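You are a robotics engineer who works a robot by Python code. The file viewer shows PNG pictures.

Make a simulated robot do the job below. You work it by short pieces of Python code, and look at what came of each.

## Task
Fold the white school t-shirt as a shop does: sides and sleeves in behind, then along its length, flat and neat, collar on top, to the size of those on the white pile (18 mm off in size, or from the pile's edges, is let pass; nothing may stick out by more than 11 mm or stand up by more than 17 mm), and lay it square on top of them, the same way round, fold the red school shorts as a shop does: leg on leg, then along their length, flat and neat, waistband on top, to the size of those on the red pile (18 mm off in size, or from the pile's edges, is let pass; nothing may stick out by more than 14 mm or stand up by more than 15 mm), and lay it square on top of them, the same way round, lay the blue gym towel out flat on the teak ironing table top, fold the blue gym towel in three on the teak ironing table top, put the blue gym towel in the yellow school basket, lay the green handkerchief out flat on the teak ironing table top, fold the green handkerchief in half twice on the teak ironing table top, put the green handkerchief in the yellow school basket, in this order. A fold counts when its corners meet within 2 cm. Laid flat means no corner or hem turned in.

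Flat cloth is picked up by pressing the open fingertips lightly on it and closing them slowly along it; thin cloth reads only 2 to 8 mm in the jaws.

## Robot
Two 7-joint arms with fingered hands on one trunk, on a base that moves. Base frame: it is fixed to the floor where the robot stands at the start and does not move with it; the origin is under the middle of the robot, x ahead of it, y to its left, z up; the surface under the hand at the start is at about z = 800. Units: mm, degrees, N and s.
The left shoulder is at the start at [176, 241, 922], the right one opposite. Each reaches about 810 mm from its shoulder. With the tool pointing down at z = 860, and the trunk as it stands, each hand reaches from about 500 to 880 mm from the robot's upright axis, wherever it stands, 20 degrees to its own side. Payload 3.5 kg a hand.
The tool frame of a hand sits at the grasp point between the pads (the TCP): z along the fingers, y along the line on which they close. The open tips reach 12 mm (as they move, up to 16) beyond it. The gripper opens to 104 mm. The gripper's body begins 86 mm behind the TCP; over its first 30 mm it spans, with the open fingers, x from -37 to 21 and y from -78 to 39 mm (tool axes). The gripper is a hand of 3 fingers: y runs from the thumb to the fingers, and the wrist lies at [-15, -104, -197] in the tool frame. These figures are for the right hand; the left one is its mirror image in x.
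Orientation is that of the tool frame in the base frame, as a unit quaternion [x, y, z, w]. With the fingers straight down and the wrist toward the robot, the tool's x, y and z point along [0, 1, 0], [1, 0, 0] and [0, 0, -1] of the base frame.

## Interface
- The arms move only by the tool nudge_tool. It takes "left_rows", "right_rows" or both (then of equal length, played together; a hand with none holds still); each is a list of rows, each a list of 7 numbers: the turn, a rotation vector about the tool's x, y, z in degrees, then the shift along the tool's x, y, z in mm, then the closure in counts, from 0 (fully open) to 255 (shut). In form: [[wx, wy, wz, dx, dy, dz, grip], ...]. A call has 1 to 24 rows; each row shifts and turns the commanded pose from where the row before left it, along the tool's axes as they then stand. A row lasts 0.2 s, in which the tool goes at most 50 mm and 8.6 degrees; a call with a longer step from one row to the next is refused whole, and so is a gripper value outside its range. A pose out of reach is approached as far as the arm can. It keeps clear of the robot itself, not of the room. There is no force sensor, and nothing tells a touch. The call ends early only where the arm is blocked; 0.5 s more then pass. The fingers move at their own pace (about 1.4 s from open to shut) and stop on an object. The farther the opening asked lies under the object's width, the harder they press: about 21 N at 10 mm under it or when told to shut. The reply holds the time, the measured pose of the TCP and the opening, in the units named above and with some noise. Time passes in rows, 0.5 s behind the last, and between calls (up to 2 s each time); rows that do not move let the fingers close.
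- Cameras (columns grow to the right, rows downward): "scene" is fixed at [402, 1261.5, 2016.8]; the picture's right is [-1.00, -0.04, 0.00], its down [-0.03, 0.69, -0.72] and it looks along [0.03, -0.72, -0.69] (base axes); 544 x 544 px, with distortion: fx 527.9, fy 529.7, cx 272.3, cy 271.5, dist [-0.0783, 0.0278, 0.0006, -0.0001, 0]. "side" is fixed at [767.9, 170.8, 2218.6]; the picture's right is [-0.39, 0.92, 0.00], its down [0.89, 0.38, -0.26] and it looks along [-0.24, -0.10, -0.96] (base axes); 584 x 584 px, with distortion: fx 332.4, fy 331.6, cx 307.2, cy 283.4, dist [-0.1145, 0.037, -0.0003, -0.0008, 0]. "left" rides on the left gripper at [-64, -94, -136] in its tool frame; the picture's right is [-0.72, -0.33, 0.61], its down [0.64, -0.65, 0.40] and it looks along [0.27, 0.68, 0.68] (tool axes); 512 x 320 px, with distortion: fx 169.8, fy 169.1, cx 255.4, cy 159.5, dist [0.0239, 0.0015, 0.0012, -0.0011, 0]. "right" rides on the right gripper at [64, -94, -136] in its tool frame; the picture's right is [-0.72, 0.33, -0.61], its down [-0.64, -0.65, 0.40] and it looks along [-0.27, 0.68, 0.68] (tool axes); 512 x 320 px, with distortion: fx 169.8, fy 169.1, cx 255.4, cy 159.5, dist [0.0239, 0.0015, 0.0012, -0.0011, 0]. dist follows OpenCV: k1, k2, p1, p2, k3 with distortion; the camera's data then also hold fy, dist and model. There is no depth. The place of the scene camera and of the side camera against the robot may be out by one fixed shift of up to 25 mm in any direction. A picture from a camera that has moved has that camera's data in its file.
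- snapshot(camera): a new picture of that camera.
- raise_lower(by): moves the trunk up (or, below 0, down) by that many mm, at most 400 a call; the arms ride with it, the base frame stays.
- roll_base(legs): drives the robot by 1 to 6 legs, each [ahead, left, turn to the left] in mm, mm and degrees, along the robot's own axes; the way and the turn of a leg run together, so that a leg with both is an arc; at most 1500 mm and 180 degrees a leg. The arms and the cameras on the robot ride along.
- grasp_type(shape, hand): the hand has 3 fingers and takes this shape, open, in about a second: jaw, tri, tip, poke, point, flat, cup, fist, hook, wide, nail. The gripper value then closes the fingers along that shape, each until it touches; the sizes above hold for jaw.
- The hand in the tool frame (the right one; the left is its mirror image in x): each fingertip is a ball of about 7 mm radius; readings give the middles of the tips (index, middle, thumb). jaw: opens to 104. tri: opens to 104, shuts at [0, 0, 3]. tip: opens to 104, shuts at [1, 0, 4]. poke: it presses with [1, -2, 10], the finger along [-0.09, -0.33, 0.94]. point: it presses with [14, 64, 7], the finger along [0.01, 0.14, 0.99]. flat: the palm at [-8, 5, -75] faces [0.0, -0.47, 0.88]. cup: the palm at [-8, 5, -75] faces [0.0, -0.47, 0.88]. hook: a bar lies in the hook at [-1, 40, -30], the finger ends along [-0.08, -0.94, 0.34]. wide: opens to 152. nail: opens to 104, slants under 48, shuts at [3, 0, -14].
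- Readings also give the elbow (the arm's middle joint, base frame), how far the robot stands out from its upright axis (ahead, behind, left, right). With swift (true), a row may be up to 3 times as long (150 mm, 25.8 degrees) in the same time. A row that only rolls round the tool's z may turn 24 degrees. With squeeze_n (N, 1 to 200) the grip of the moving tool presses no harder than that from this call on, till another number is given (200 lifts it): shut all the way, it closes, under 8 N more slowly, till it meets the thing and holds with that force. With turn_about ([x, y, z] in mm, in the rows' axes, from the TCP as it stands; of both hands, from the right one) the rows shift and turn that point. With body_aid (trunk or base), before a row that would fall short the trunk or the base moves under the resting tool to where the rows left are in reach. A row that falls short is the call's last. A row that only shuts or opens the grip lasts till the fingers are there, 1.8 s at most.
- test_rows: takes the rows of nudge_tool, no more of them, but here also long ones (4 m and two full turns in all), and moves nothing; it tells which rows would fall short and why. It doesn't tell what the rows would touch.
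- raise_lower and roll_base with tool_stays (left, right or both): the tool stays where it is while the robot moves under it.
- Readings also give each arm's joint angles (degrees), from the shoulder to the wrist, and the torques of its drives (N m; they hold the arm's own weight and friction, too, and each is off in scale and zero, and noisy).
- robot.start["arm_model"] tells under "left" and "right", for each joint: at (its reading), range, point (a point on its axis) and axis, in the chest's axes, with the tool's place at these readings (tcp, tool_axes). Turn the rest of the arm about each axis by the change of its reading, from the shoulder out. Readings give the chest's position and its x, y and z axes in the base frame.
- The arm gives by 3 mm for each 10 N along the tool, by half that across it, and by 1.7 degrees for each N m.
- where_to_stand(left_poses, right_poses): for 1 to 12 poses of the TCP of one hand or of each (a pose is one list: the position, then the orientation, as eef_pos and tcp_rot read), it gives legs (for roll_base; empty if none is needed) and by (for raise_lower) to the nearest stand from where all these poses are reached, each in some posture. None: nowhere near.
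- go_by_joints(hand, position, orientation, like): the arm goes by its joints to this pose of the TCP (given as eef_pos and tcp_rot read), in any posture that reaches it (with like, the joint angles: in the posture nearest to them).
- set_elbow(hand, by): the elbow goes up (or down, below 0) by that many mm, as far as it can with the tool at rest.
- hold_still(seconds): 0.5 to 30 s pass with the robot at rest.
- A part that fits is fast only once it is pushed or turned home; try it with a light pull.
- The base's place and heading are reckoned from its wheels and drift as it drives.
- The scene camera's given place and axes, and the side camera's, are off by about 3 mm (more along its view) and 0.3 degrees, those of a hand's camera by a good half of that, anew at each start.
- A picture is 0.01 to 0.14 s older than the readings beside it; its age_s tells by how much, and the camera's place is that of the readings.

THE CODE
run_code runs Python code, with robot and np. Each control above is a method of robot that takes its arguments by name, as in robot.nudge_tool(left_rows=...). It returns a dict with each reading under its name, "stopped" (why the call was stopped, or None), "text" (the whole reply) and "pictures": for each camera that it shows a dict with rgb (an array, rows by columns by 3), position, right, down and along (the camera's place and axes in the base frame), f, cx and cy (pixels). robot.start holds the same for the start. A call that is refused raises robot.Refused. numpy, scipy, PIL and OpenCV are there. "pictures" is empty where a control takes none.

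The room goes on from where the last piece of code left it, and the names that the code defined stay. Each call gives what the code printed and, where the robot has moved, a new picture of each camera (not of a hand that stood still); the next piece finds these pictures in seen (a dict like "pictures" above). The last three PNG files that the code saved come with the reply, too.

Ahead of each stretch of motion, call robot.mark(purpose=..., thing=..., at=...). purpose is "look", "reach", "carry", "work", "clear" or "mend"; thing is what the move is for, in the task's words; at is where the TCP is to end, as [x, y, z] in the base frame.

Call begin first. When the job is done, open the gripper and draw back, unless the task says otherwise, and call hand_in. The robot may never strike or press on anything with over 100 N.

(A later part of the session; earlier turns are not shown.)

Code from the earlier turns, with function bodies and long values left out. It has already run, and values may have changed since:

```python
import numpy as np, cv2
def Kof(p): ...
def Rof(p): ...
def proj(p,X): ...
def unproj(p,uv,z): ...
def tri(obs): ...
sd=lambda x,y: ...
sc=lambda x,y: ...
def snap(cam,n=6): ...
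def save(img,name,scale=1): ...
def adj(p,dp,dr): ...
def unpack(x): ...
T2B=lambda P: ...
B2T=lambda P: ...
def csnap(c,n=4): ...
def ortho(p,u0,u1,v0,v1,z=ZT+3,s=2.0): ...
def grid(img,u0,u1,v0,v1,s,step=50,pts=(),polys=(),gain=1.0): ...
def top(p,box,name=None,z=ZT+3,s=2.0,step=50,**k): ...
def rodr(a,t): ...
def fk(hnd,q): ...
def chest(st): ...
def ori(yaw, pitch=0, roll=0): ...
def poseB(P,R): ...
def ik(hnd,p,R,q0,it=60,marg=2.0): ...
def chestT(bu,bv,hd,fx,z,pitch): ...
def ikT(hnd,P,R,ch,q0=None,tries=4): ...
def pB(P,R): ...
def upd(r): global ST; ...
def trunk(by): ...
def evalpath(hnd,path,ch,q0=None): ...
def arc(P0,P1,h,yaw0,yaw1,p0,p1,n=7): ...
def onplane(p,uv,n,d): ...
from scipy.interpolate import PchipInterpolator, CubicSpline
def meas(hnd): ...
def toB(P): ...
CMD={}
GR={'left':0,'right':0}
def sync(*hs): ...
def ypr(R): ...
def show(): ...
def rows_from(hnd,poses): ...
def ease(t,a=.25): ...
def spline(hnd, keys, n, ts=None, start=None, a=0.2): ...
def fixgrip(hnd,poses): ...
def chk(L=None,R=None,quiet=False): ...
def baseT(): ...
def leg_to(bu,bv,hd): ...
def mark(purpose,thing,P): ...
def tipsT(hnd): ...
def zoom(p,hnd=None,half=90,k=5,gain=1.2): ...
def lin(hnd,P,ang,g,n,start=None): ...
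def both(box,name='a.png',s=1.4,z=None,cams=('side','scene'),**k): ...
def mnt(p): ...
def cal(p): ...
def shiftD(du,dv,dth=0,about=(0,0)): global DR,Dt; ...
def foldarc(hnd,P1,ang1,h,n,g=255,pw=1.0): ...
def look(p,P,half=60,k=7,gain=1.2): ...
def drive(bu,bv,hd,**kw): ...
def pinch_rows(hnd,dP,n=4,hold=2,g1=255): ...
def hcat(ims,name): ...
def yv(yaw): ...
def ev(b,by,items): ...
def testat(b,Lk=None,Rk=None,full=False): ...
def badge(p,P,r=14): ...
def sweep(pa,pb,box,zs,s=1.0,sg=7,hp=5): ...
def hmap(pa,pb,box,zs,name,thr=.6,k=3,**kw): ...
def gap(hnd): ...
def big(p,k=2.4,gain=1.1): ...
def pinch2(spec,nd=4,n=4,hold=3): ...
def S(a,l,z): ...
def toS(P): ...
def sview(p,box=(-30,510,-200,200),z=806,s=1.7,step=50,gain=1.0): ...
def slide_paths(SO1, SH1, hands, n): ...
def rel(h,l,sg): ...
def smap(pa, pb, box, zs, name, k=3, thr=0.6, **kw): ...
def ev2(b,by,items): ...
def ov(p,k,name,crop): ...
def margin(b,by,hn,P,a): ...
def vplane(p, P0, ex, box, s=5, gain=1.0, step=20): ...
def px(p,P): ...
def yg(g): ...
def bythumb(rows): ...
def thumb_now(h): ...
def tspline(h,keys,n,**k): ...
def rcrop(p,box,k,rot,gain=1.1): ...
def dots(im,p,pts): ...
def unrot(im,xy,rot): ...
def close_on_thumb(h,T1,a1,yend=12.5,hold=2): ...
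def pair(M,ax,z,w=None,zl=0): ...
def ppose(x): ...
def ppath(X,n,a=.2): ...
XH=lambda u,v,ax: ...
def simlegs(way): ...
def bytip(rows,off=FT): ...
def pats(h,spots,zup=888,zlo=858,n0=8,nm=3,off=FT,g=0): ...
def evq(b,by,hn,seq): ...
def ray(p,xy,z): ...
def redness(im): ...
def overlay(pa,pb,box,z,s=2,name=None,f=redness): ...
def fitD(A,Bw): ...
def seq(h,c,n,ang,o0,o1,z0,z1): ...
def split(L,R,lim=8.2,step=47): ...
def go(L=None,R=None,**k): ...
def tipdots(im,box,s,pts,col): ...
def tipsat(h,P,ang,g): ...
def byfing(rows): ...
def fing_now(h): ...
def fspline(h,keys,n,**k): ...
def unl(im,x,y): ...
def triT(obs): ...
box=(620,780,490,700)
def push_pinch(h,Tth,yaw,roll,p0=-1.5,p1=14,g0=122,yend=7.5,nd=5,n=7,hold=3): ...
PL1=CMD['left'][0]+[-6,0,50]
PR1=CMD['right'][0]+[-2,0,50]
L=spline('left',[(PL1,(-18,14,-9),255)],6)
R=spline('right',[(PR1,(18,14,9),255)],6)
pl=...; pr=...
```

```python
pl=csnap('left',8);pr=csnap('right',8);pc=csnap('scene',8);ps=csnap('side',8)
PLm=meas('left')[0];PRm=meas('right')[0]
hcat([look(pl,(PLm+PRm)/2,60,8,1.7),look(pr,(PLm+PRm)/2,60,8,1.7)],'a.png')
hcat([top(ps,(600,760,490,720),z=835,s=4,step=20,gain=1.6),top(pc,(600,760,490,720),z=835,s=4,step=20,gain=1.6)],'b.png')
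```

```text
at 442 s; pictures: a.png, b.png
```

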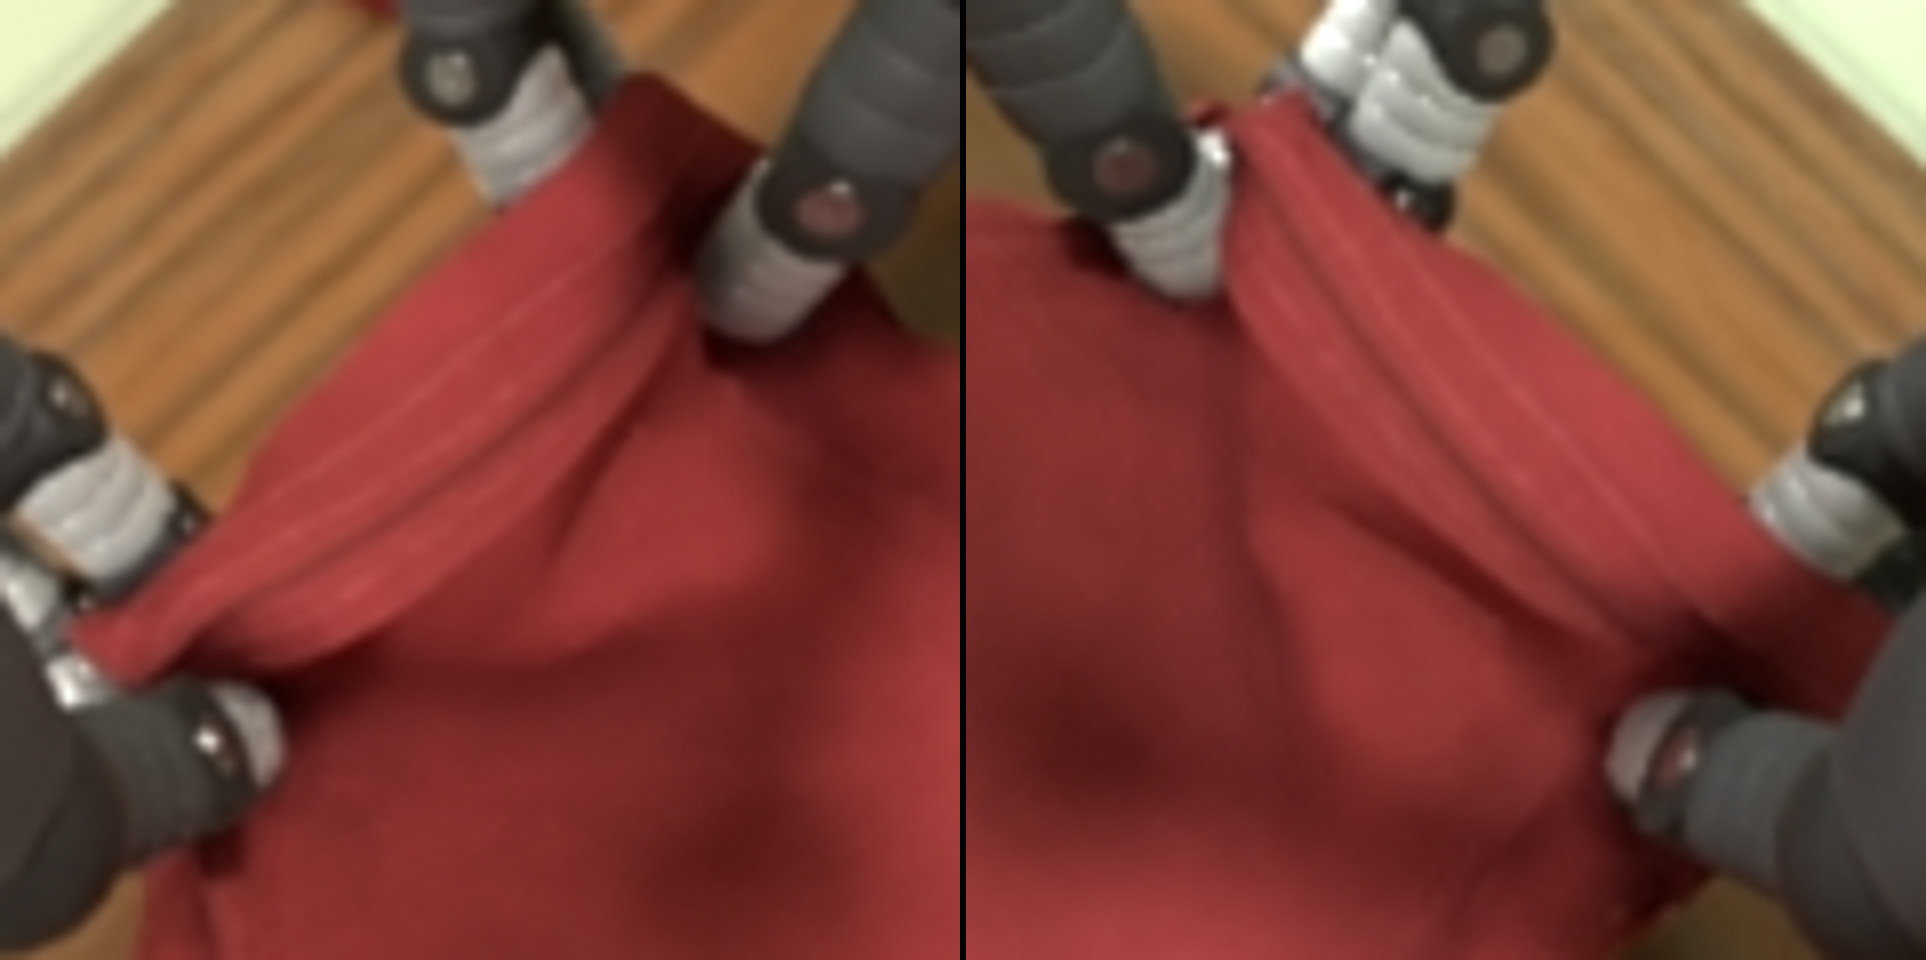

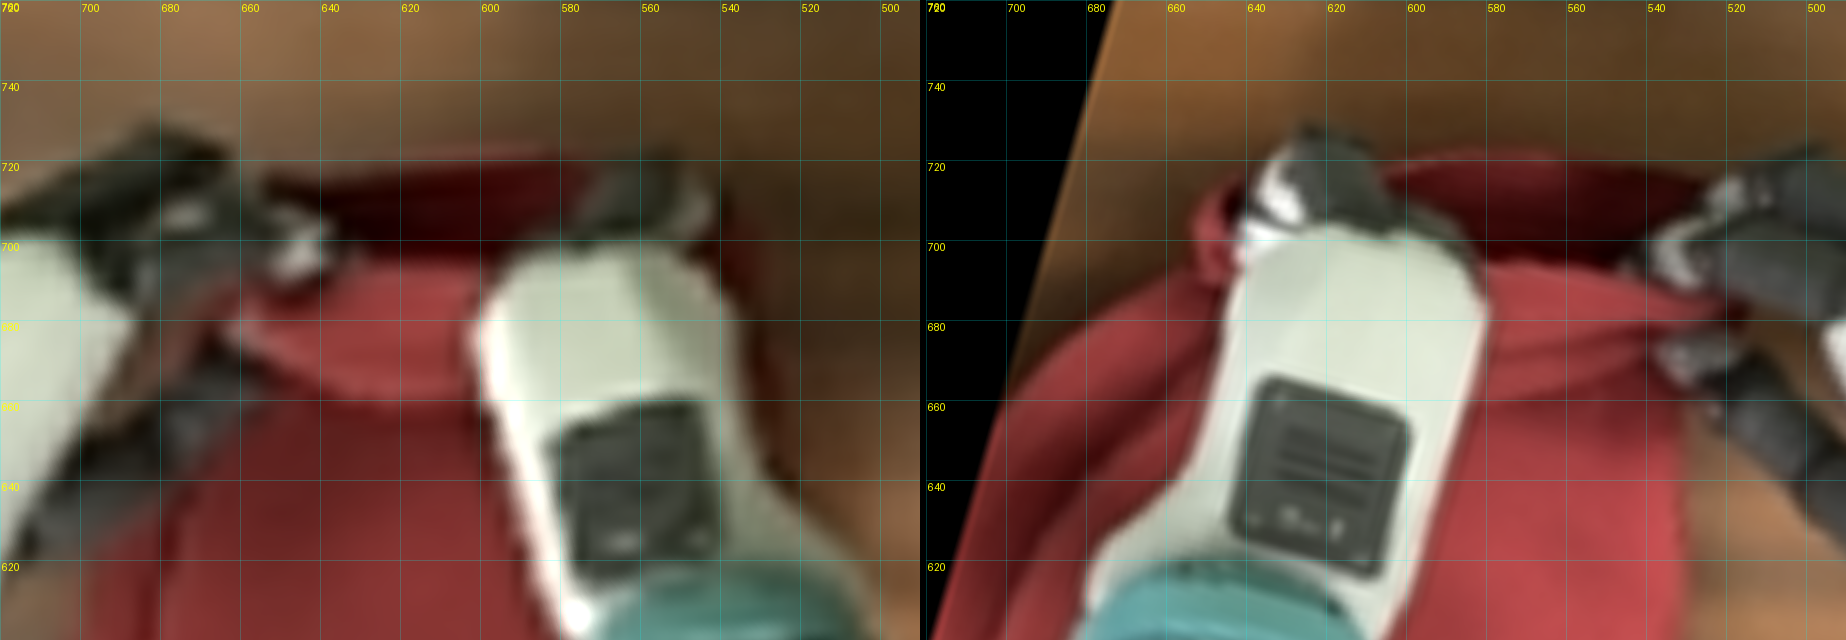

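```python
def two(x):
    Mu,Mv,z,hd,pit,rol,yw,hw,du,g=x
    M=np.array([Mu,Mv,z]); f=yv(hd); n=yv(hd+90)
    return (M+hw*n+du*f,ori(hd-yw,pit,-rol),g),(M-hw*n-du*f,ori(hd+yw,pit,rol),g)
def twonow():
    (Pl,Rl),(Pr,Rr)=CMD['left'],CMD['right']; a,b=ypr(Rl),ypr(Rr); hd=(a[0]+b[0])/2; d=(Pl-Pr)/2
    return [*((Pl+Pr)/2),hd,(a[1]+b[1])/2,(b[2]-a[2])/2,(b[0]-a[0])/2,d@yv(hd+90),d@yv(hd),GR['left']]
def twopath(keys,n,a=.2,ts=None):
    X=np.array([twonow()]+list(keys),float)
    if ts is None:
        d=np.maximum(np.maximum(np.linalg.norm(np.diff(X[:,:3],axis=0),axis=1),5*np.abs(np.diff(X[:,3:7],axis=0)).max(1)),1e-3); ts=np.r_[0,np.cumsum(d)]/d.sum()
    Y=PchipInterpolator(ts,X)(ease(np.arange(1,n+1)/n,a) if a else np.arange(1,n+1)/n); o=[two(y) for y in Y]; return [p[0] for p in o],[p[1] for p in o]
print(np.round(twonow(),1))
L,R=twopath([(690,578,930,0,22,7,18,48.8,2,255),(715,556,1005,-0.4,30,5,18,48.8,2,255)],11)
mark('carry','red school shorts',R[-1][0])
if chk(L,R):
    go(L,R); show(); print(gap('left'),gap('right'))
    pl=csnap('left');pr=csnap('right'); hcat([big(pl,1.9),big(pr,1.9)],'b.png')
    ps=csnap('side');pc=csnap('scene')
    hcat([look(ps,(650,600,880),64,7,1.3),look(pc,(650,580,880),90,5,1.3)],'c.png')
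```

```text
[684.3 585.5 859.6   0.   14.    9.   18.   48.8   1.5 255. ]
left 11 max turn 2.0 max step 17.6
right 11 max turn 2.0 max step 17.6
every row is in reach
left fingertips at the last pose, as now bent (base frame): [[528.0, 770.0, 1008.0], [526.0, 790.0, 1005.0], [514.0, 777.0, 1004.0]]
right fingertips at the last pose, as now bent (base frame): [[543.0, 695.0, 1008.0], [550.0, 679.0, 1006.0], [533.0, 685.0, 1004.0]]
left P [ 718.8  604.6 1005.2] ypr [-18.5  30.2  -5.1] w 6.1 meas-cmd [ 1.5 -0.2  0.2] tips [[-9.1, 11.2, 3.7], [11.2, 7.3, 3.1], [-2.5, -3.5, -0.1]] tipz [1001.4  998.2  996.8]
     q [100.8, 36.0, -63.9, 123.9, 37.8, -79.3, 66.9] tau [9.95, 1.69, 6.25, -0.78, -1.09, 0.03, 0.01]
right P [ 711.9  505.8 1005.4] ypr [17.5 30.   5.2] w 3.5 meas-cmd [-0.7 -1.4  0.4] tips [[6.8, 11.9, 3.8], [-11.1, 6.5, 3.3], [2.2, -2.5, 0.6]] tipz [1001.7  997.8  996.8]
     q [103.5, 33.7, -66.8, 123.8, 37.3, -81.1, 70.4] tau [16.26, 0.59, 3.91, -0.41, -0.86, -0.17, 0.15]
14.7 14.4
at 445 s; pictures: scene, right, left, side, b.png, c.png
```

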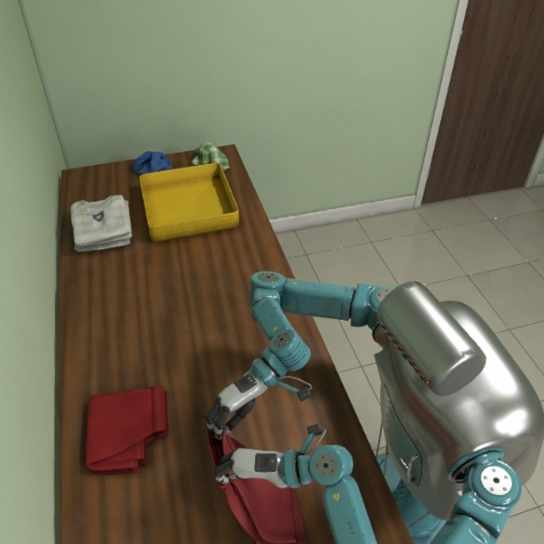

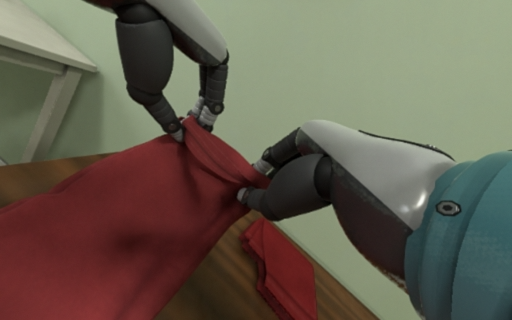

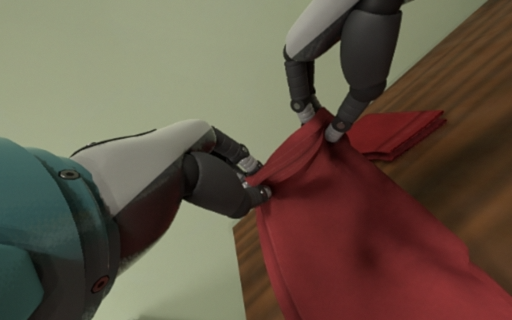

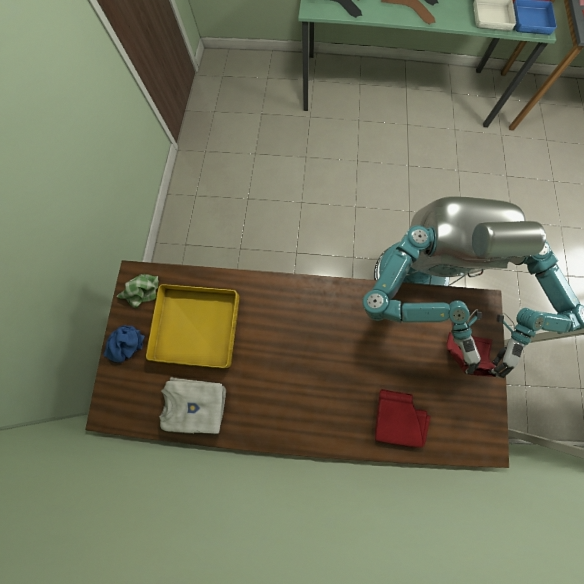

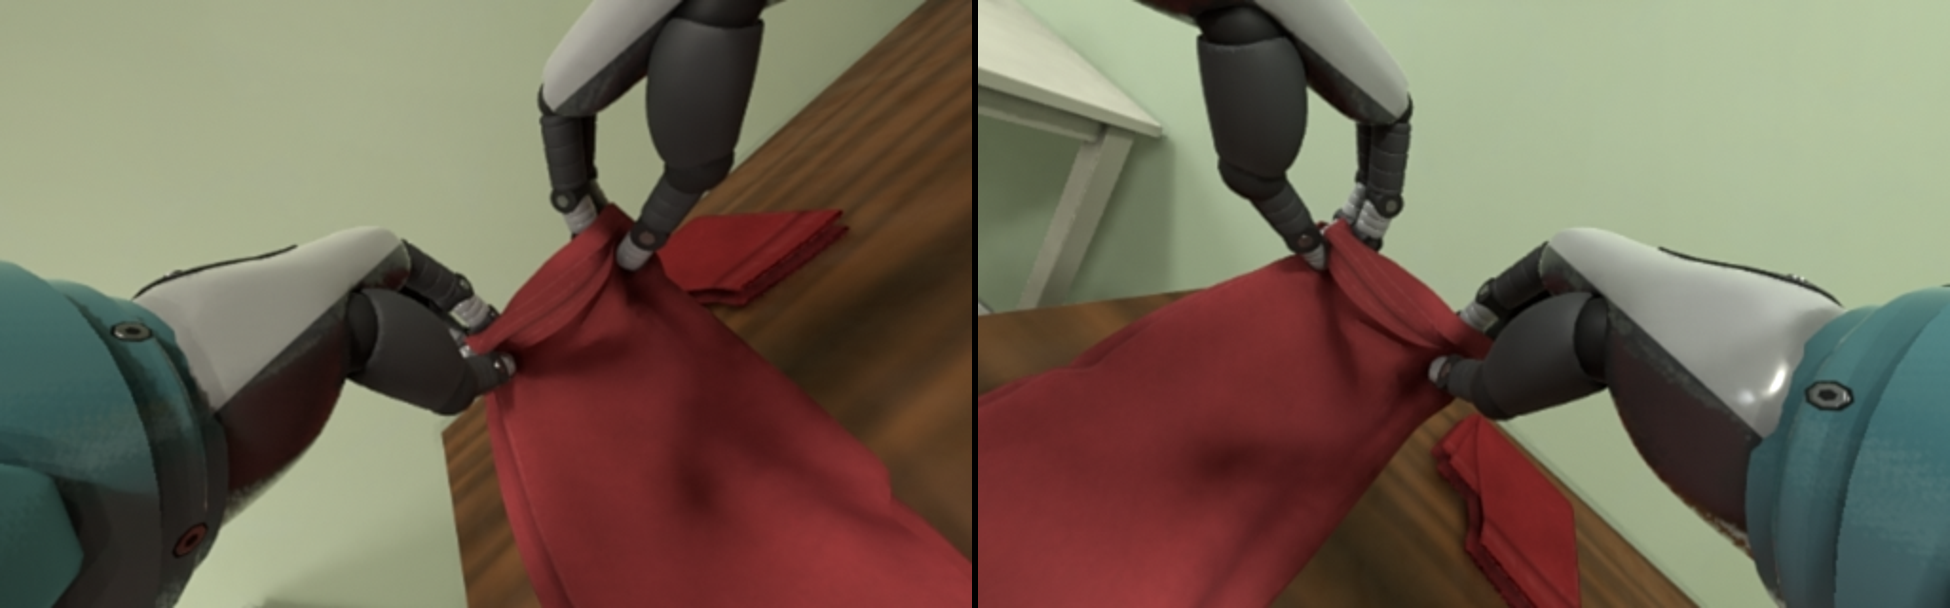

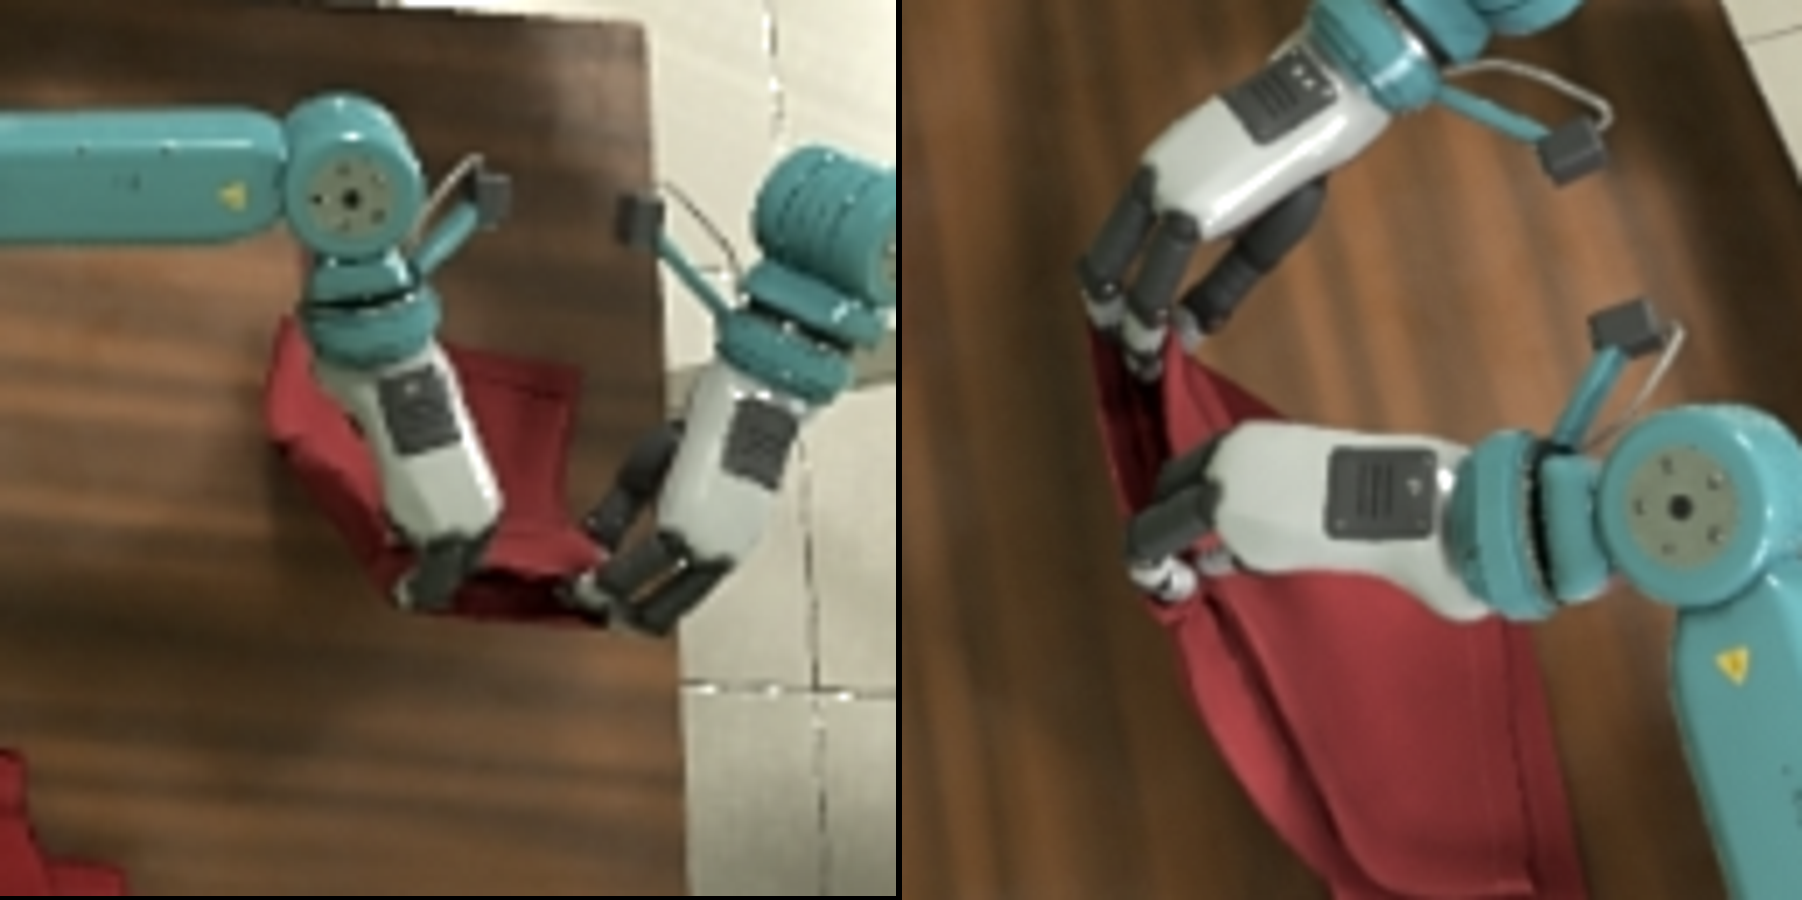

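```python
hcat([top(ps,(480,800,480,780),z=805,s=3,step=20,gain=1.3),top(pc,(480,800,480,780),z=805,s=3,step=20,gain=1.3)],'a.png')
hcat([top(p,(480,800,480,780),z=805,s=3,step=20,gain=1.3) for p in (pl,pr)],'b.png')
```

```text
at 445 s; pictures: a.png, b.png
```

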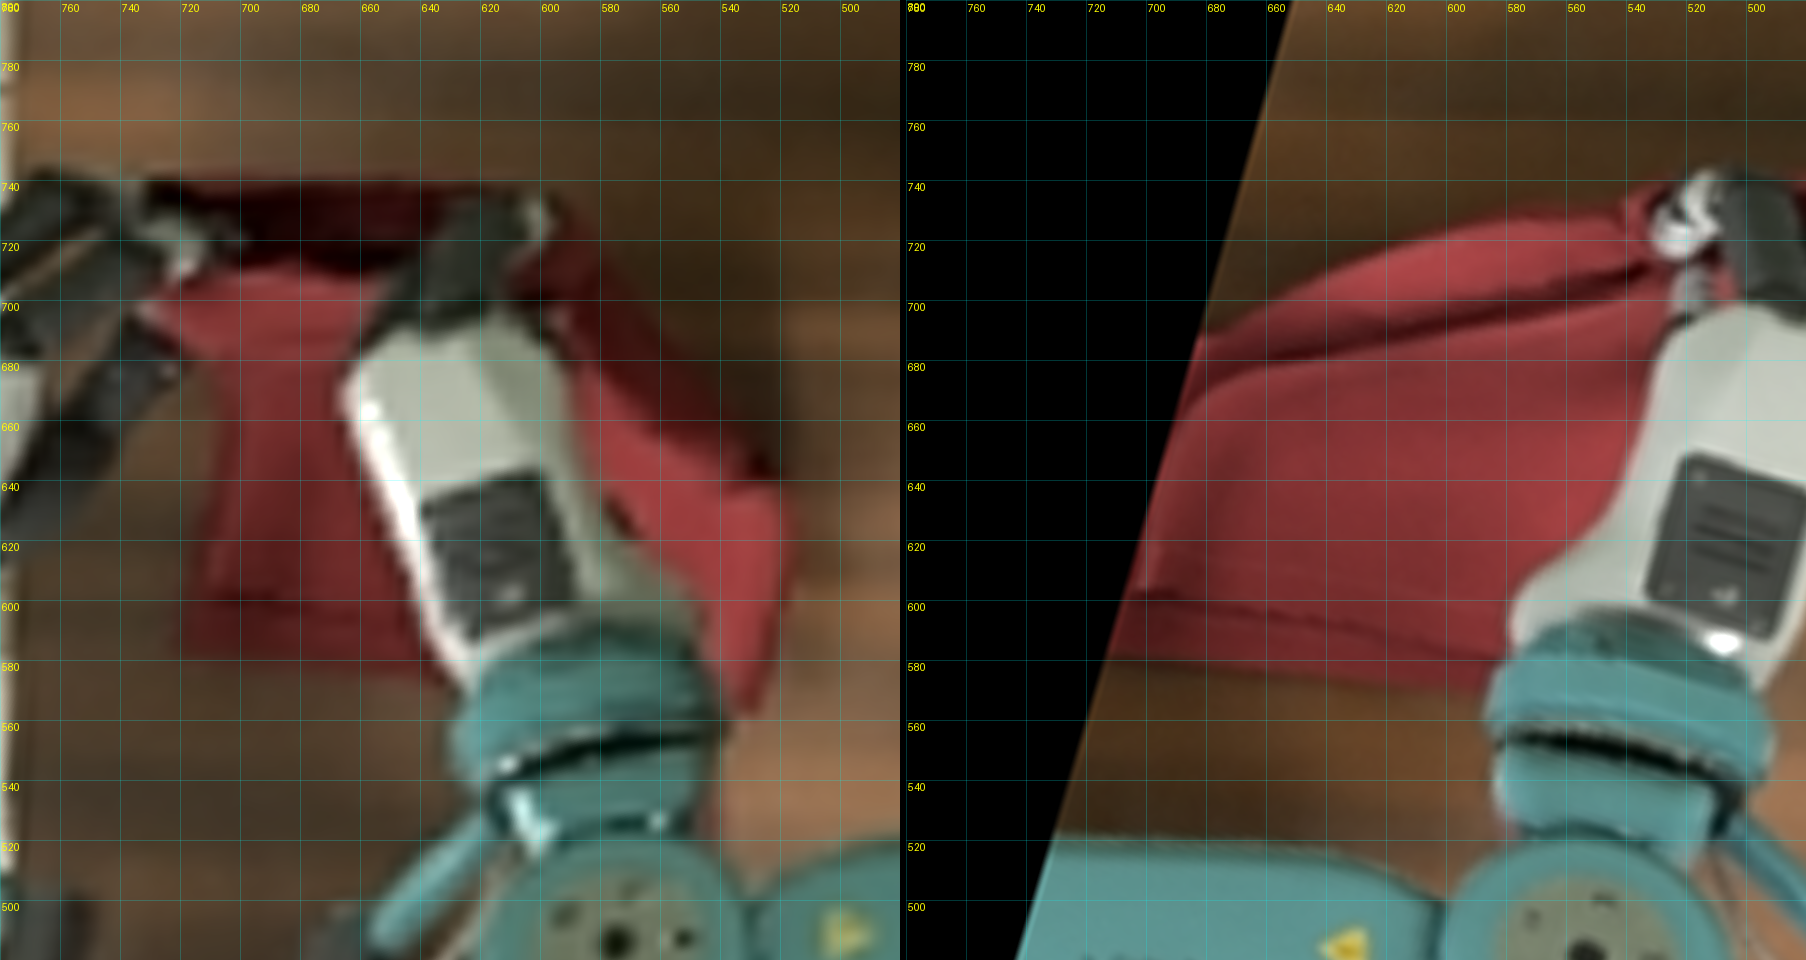

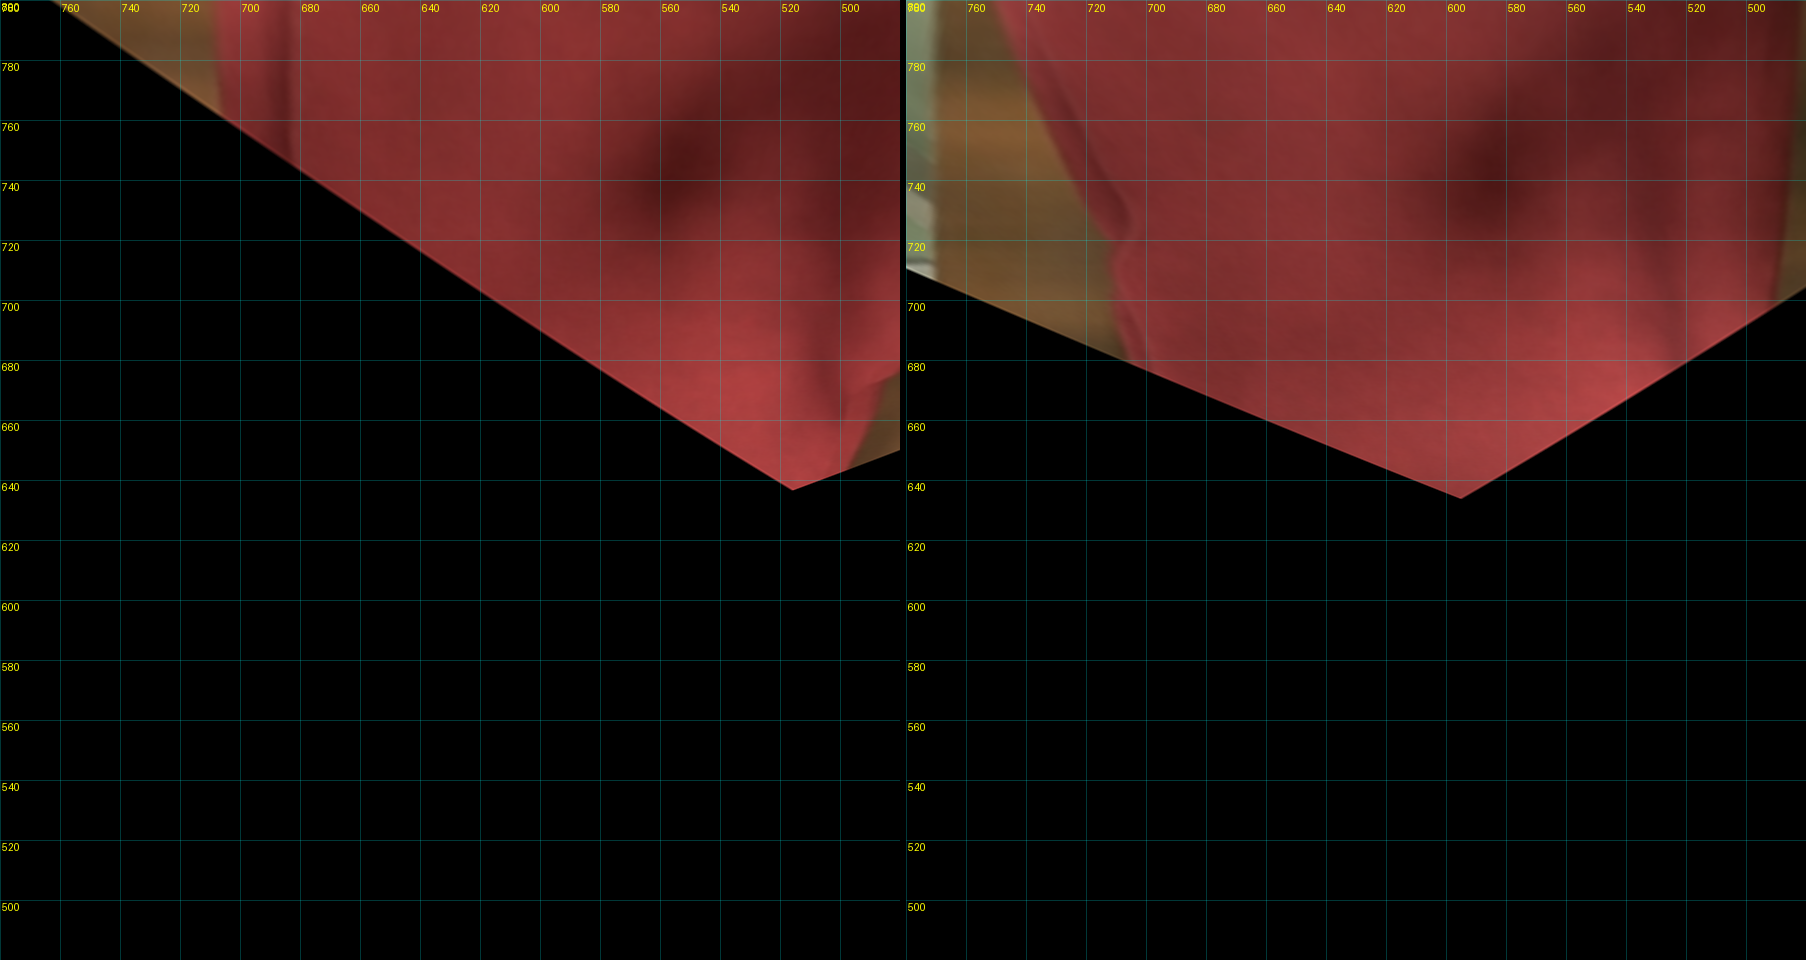

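```python
print(baseT())
mark('carry','red school shorts',(728,255,1005))
r=drive(140,346,-4.7); show(); print(np.round(twonow(),1),gap('left'),gap('right'))
pl=csnap('left');pr=csnap('right'); hcat([big(pl,1.9),big(pr,1.9)],'b.png')
ps=csnap('side');pc=csnap('scene')
hcat([top(ps,(520,1080,180,620),z=805,s=2,step=20,gain=1.3),top(pc,(520,1080,180,620),z=805,s=2,step=20,gain=1.3)],'a.png')
```

```text
(np.float64(124.40268242923764), np.float64(552.5642325498354), np.float64(-0.4215719093560608))
base [139.9 347.9  -4.4] t 447.1
left P [ 736.4  356.8 1004.4] ypr [-22.7  30.1  -5.1] w 6.1 meas-cmd [0. 0. 0.] tips [[-9.1, 11.2, 3.7], [11.2, 7.3, 3.1], [-2.5, -3.5, -0.1]] tipz [1000.6  997.4  996. ]
     q [100.9, 35.8, -64.0, 123.7, 37.9, -79.4, 66.7] tau [10.7, 1.91, 6.58, -1.02, -1.05, -0.06, 0.0]
right P [ 724.2  261.3 1005.4] ypr [13.4 30.   5.2] w 1.8 meas-cmd [0. 0. 0.] tips [[1.8, 11.0, 3.9], [-11.1, 6.5, 3.3], [2.1, -3.5, 2.9]] tipz [1000.7  997.8  994.3]
     q [103.5, 33.6, -66.8, 123.6, 37.4, -81.0, 70.2] tau [17.31, 0.56, 3.98, -0.69, -0.79, -0.26, 0.08]
[ 730.3  309.  1004.9   -4.6   30.1    5.2   18.    48.1    2.2  255. ] 14.7 14.5
at 448 s; pictures: scene, right, left, side, b.png, a.png
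```

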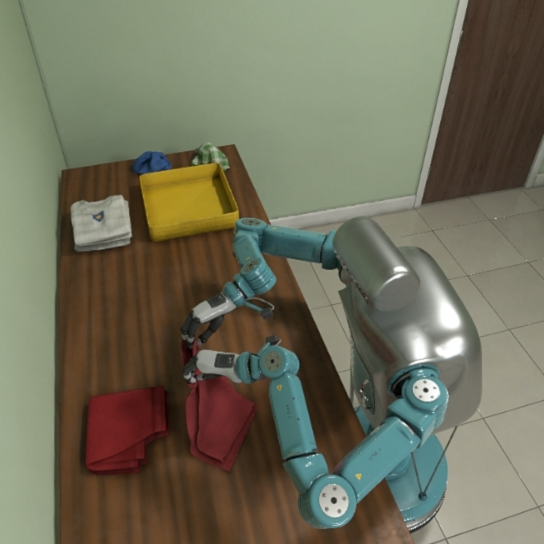

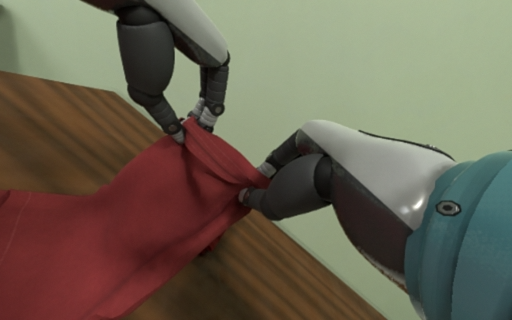

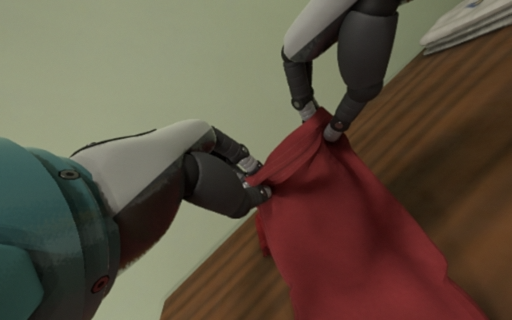

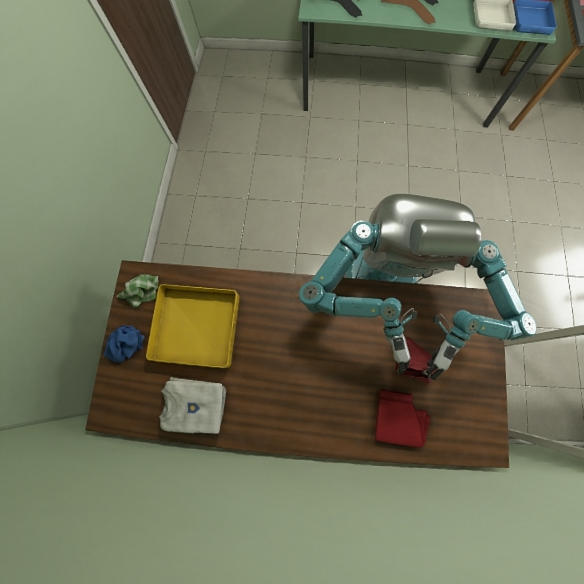

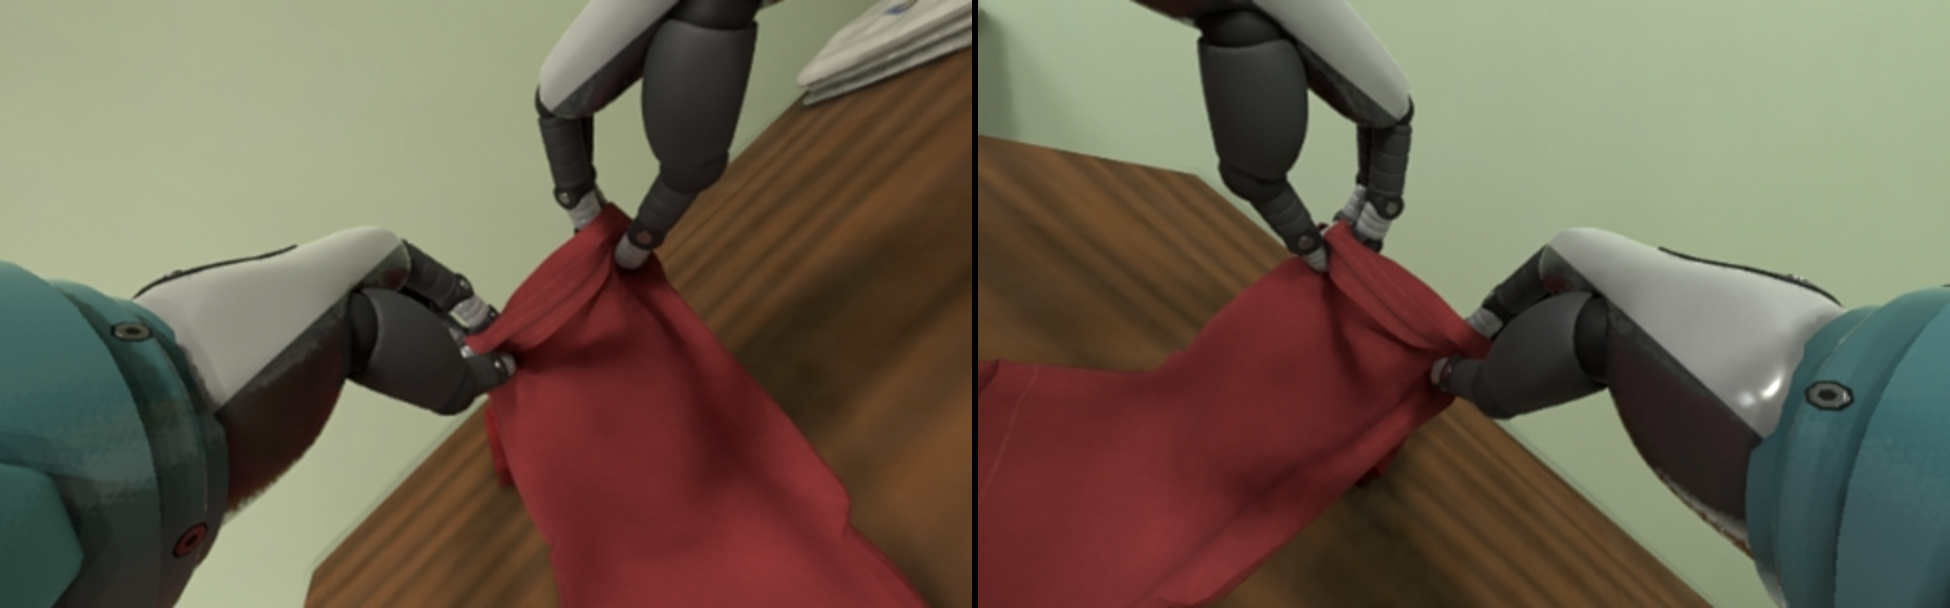

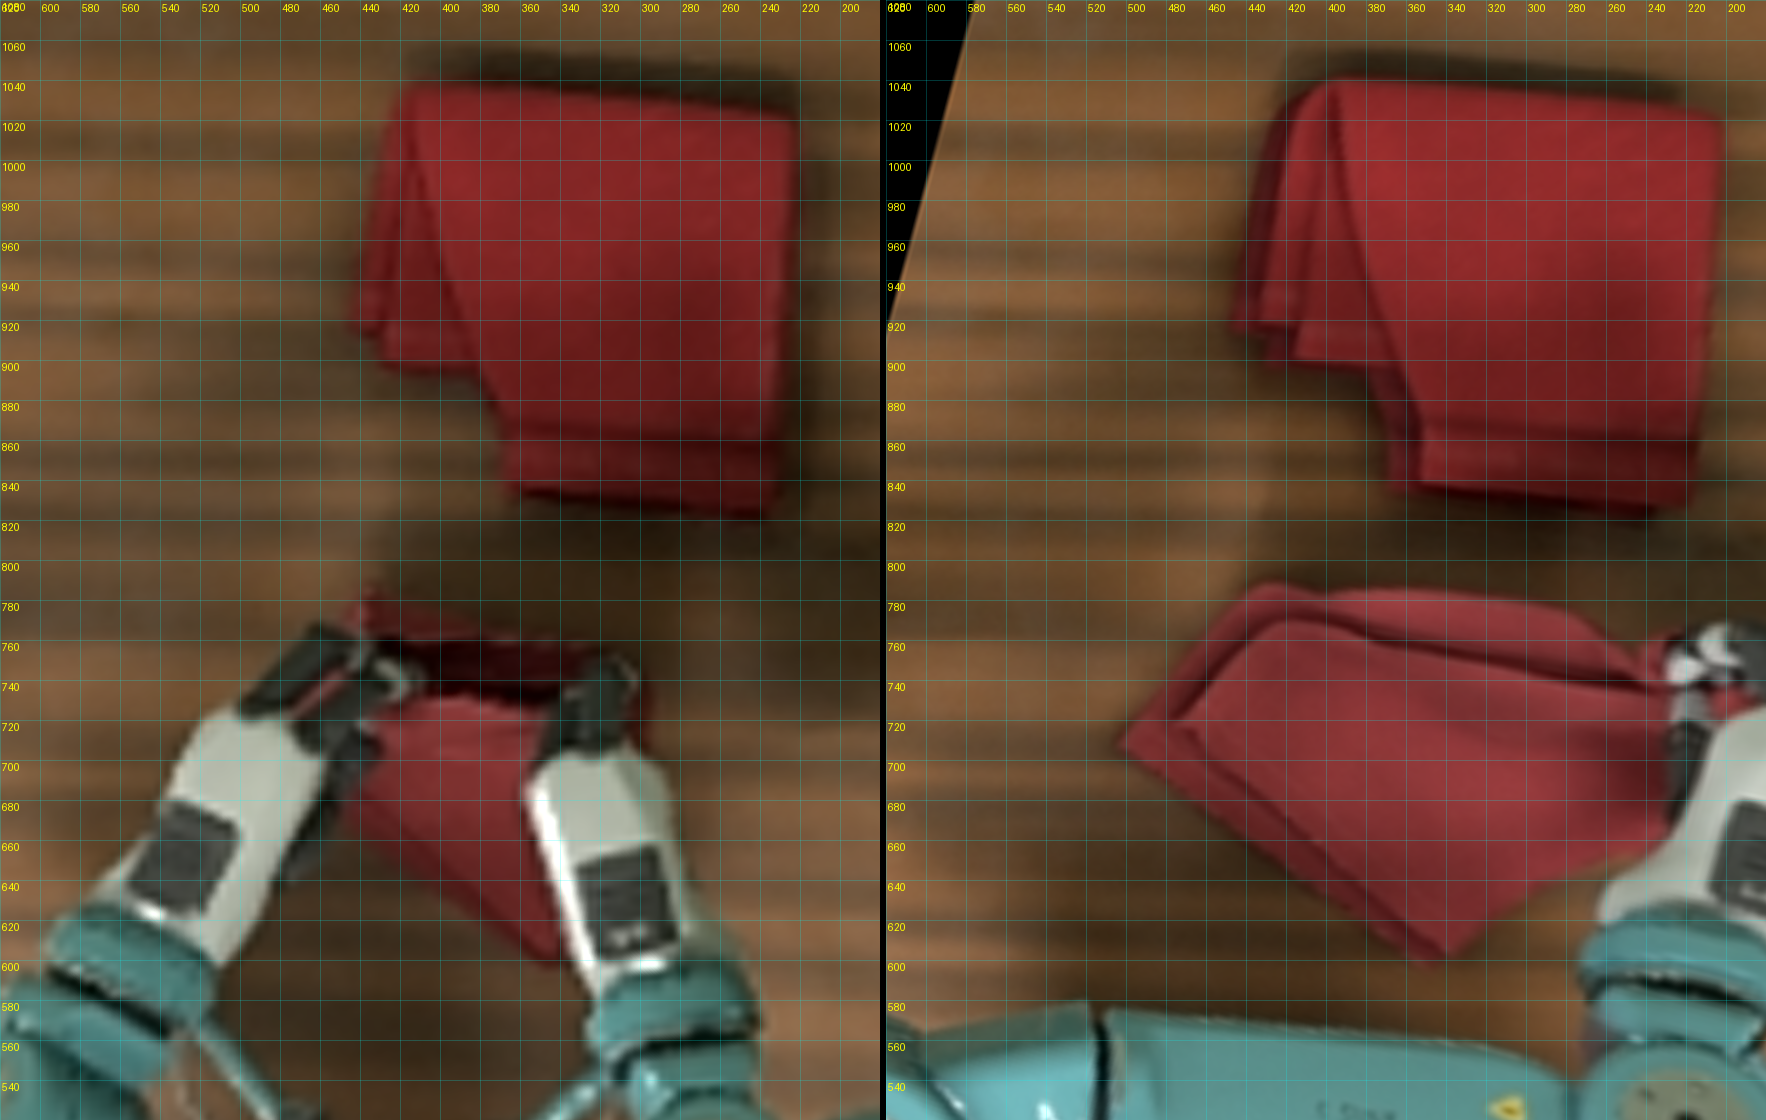

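```python
ims=[]
for p,hf,k in((ps,40,12),(pc,60,8)):
    im=look(p,(730,309,1005),hf,k,1.3); dots(im,p,[(t,'lime') for t in tipsT('left')]+[(t,'cyan') for t in tipsT('right')]+[(B2T(pl['position']),'red'),(B2T(pr['position']),'red')]); ims.append(im)
hcat(ims,'a.png')
hcat([top(p,(800,1130,-100,800),z=800.5,s=1.05,step=50,gain=1.3) for p in (pl,pr)],'b.png')
```

```text
at 448 s; pictures: a.png, b.png
```

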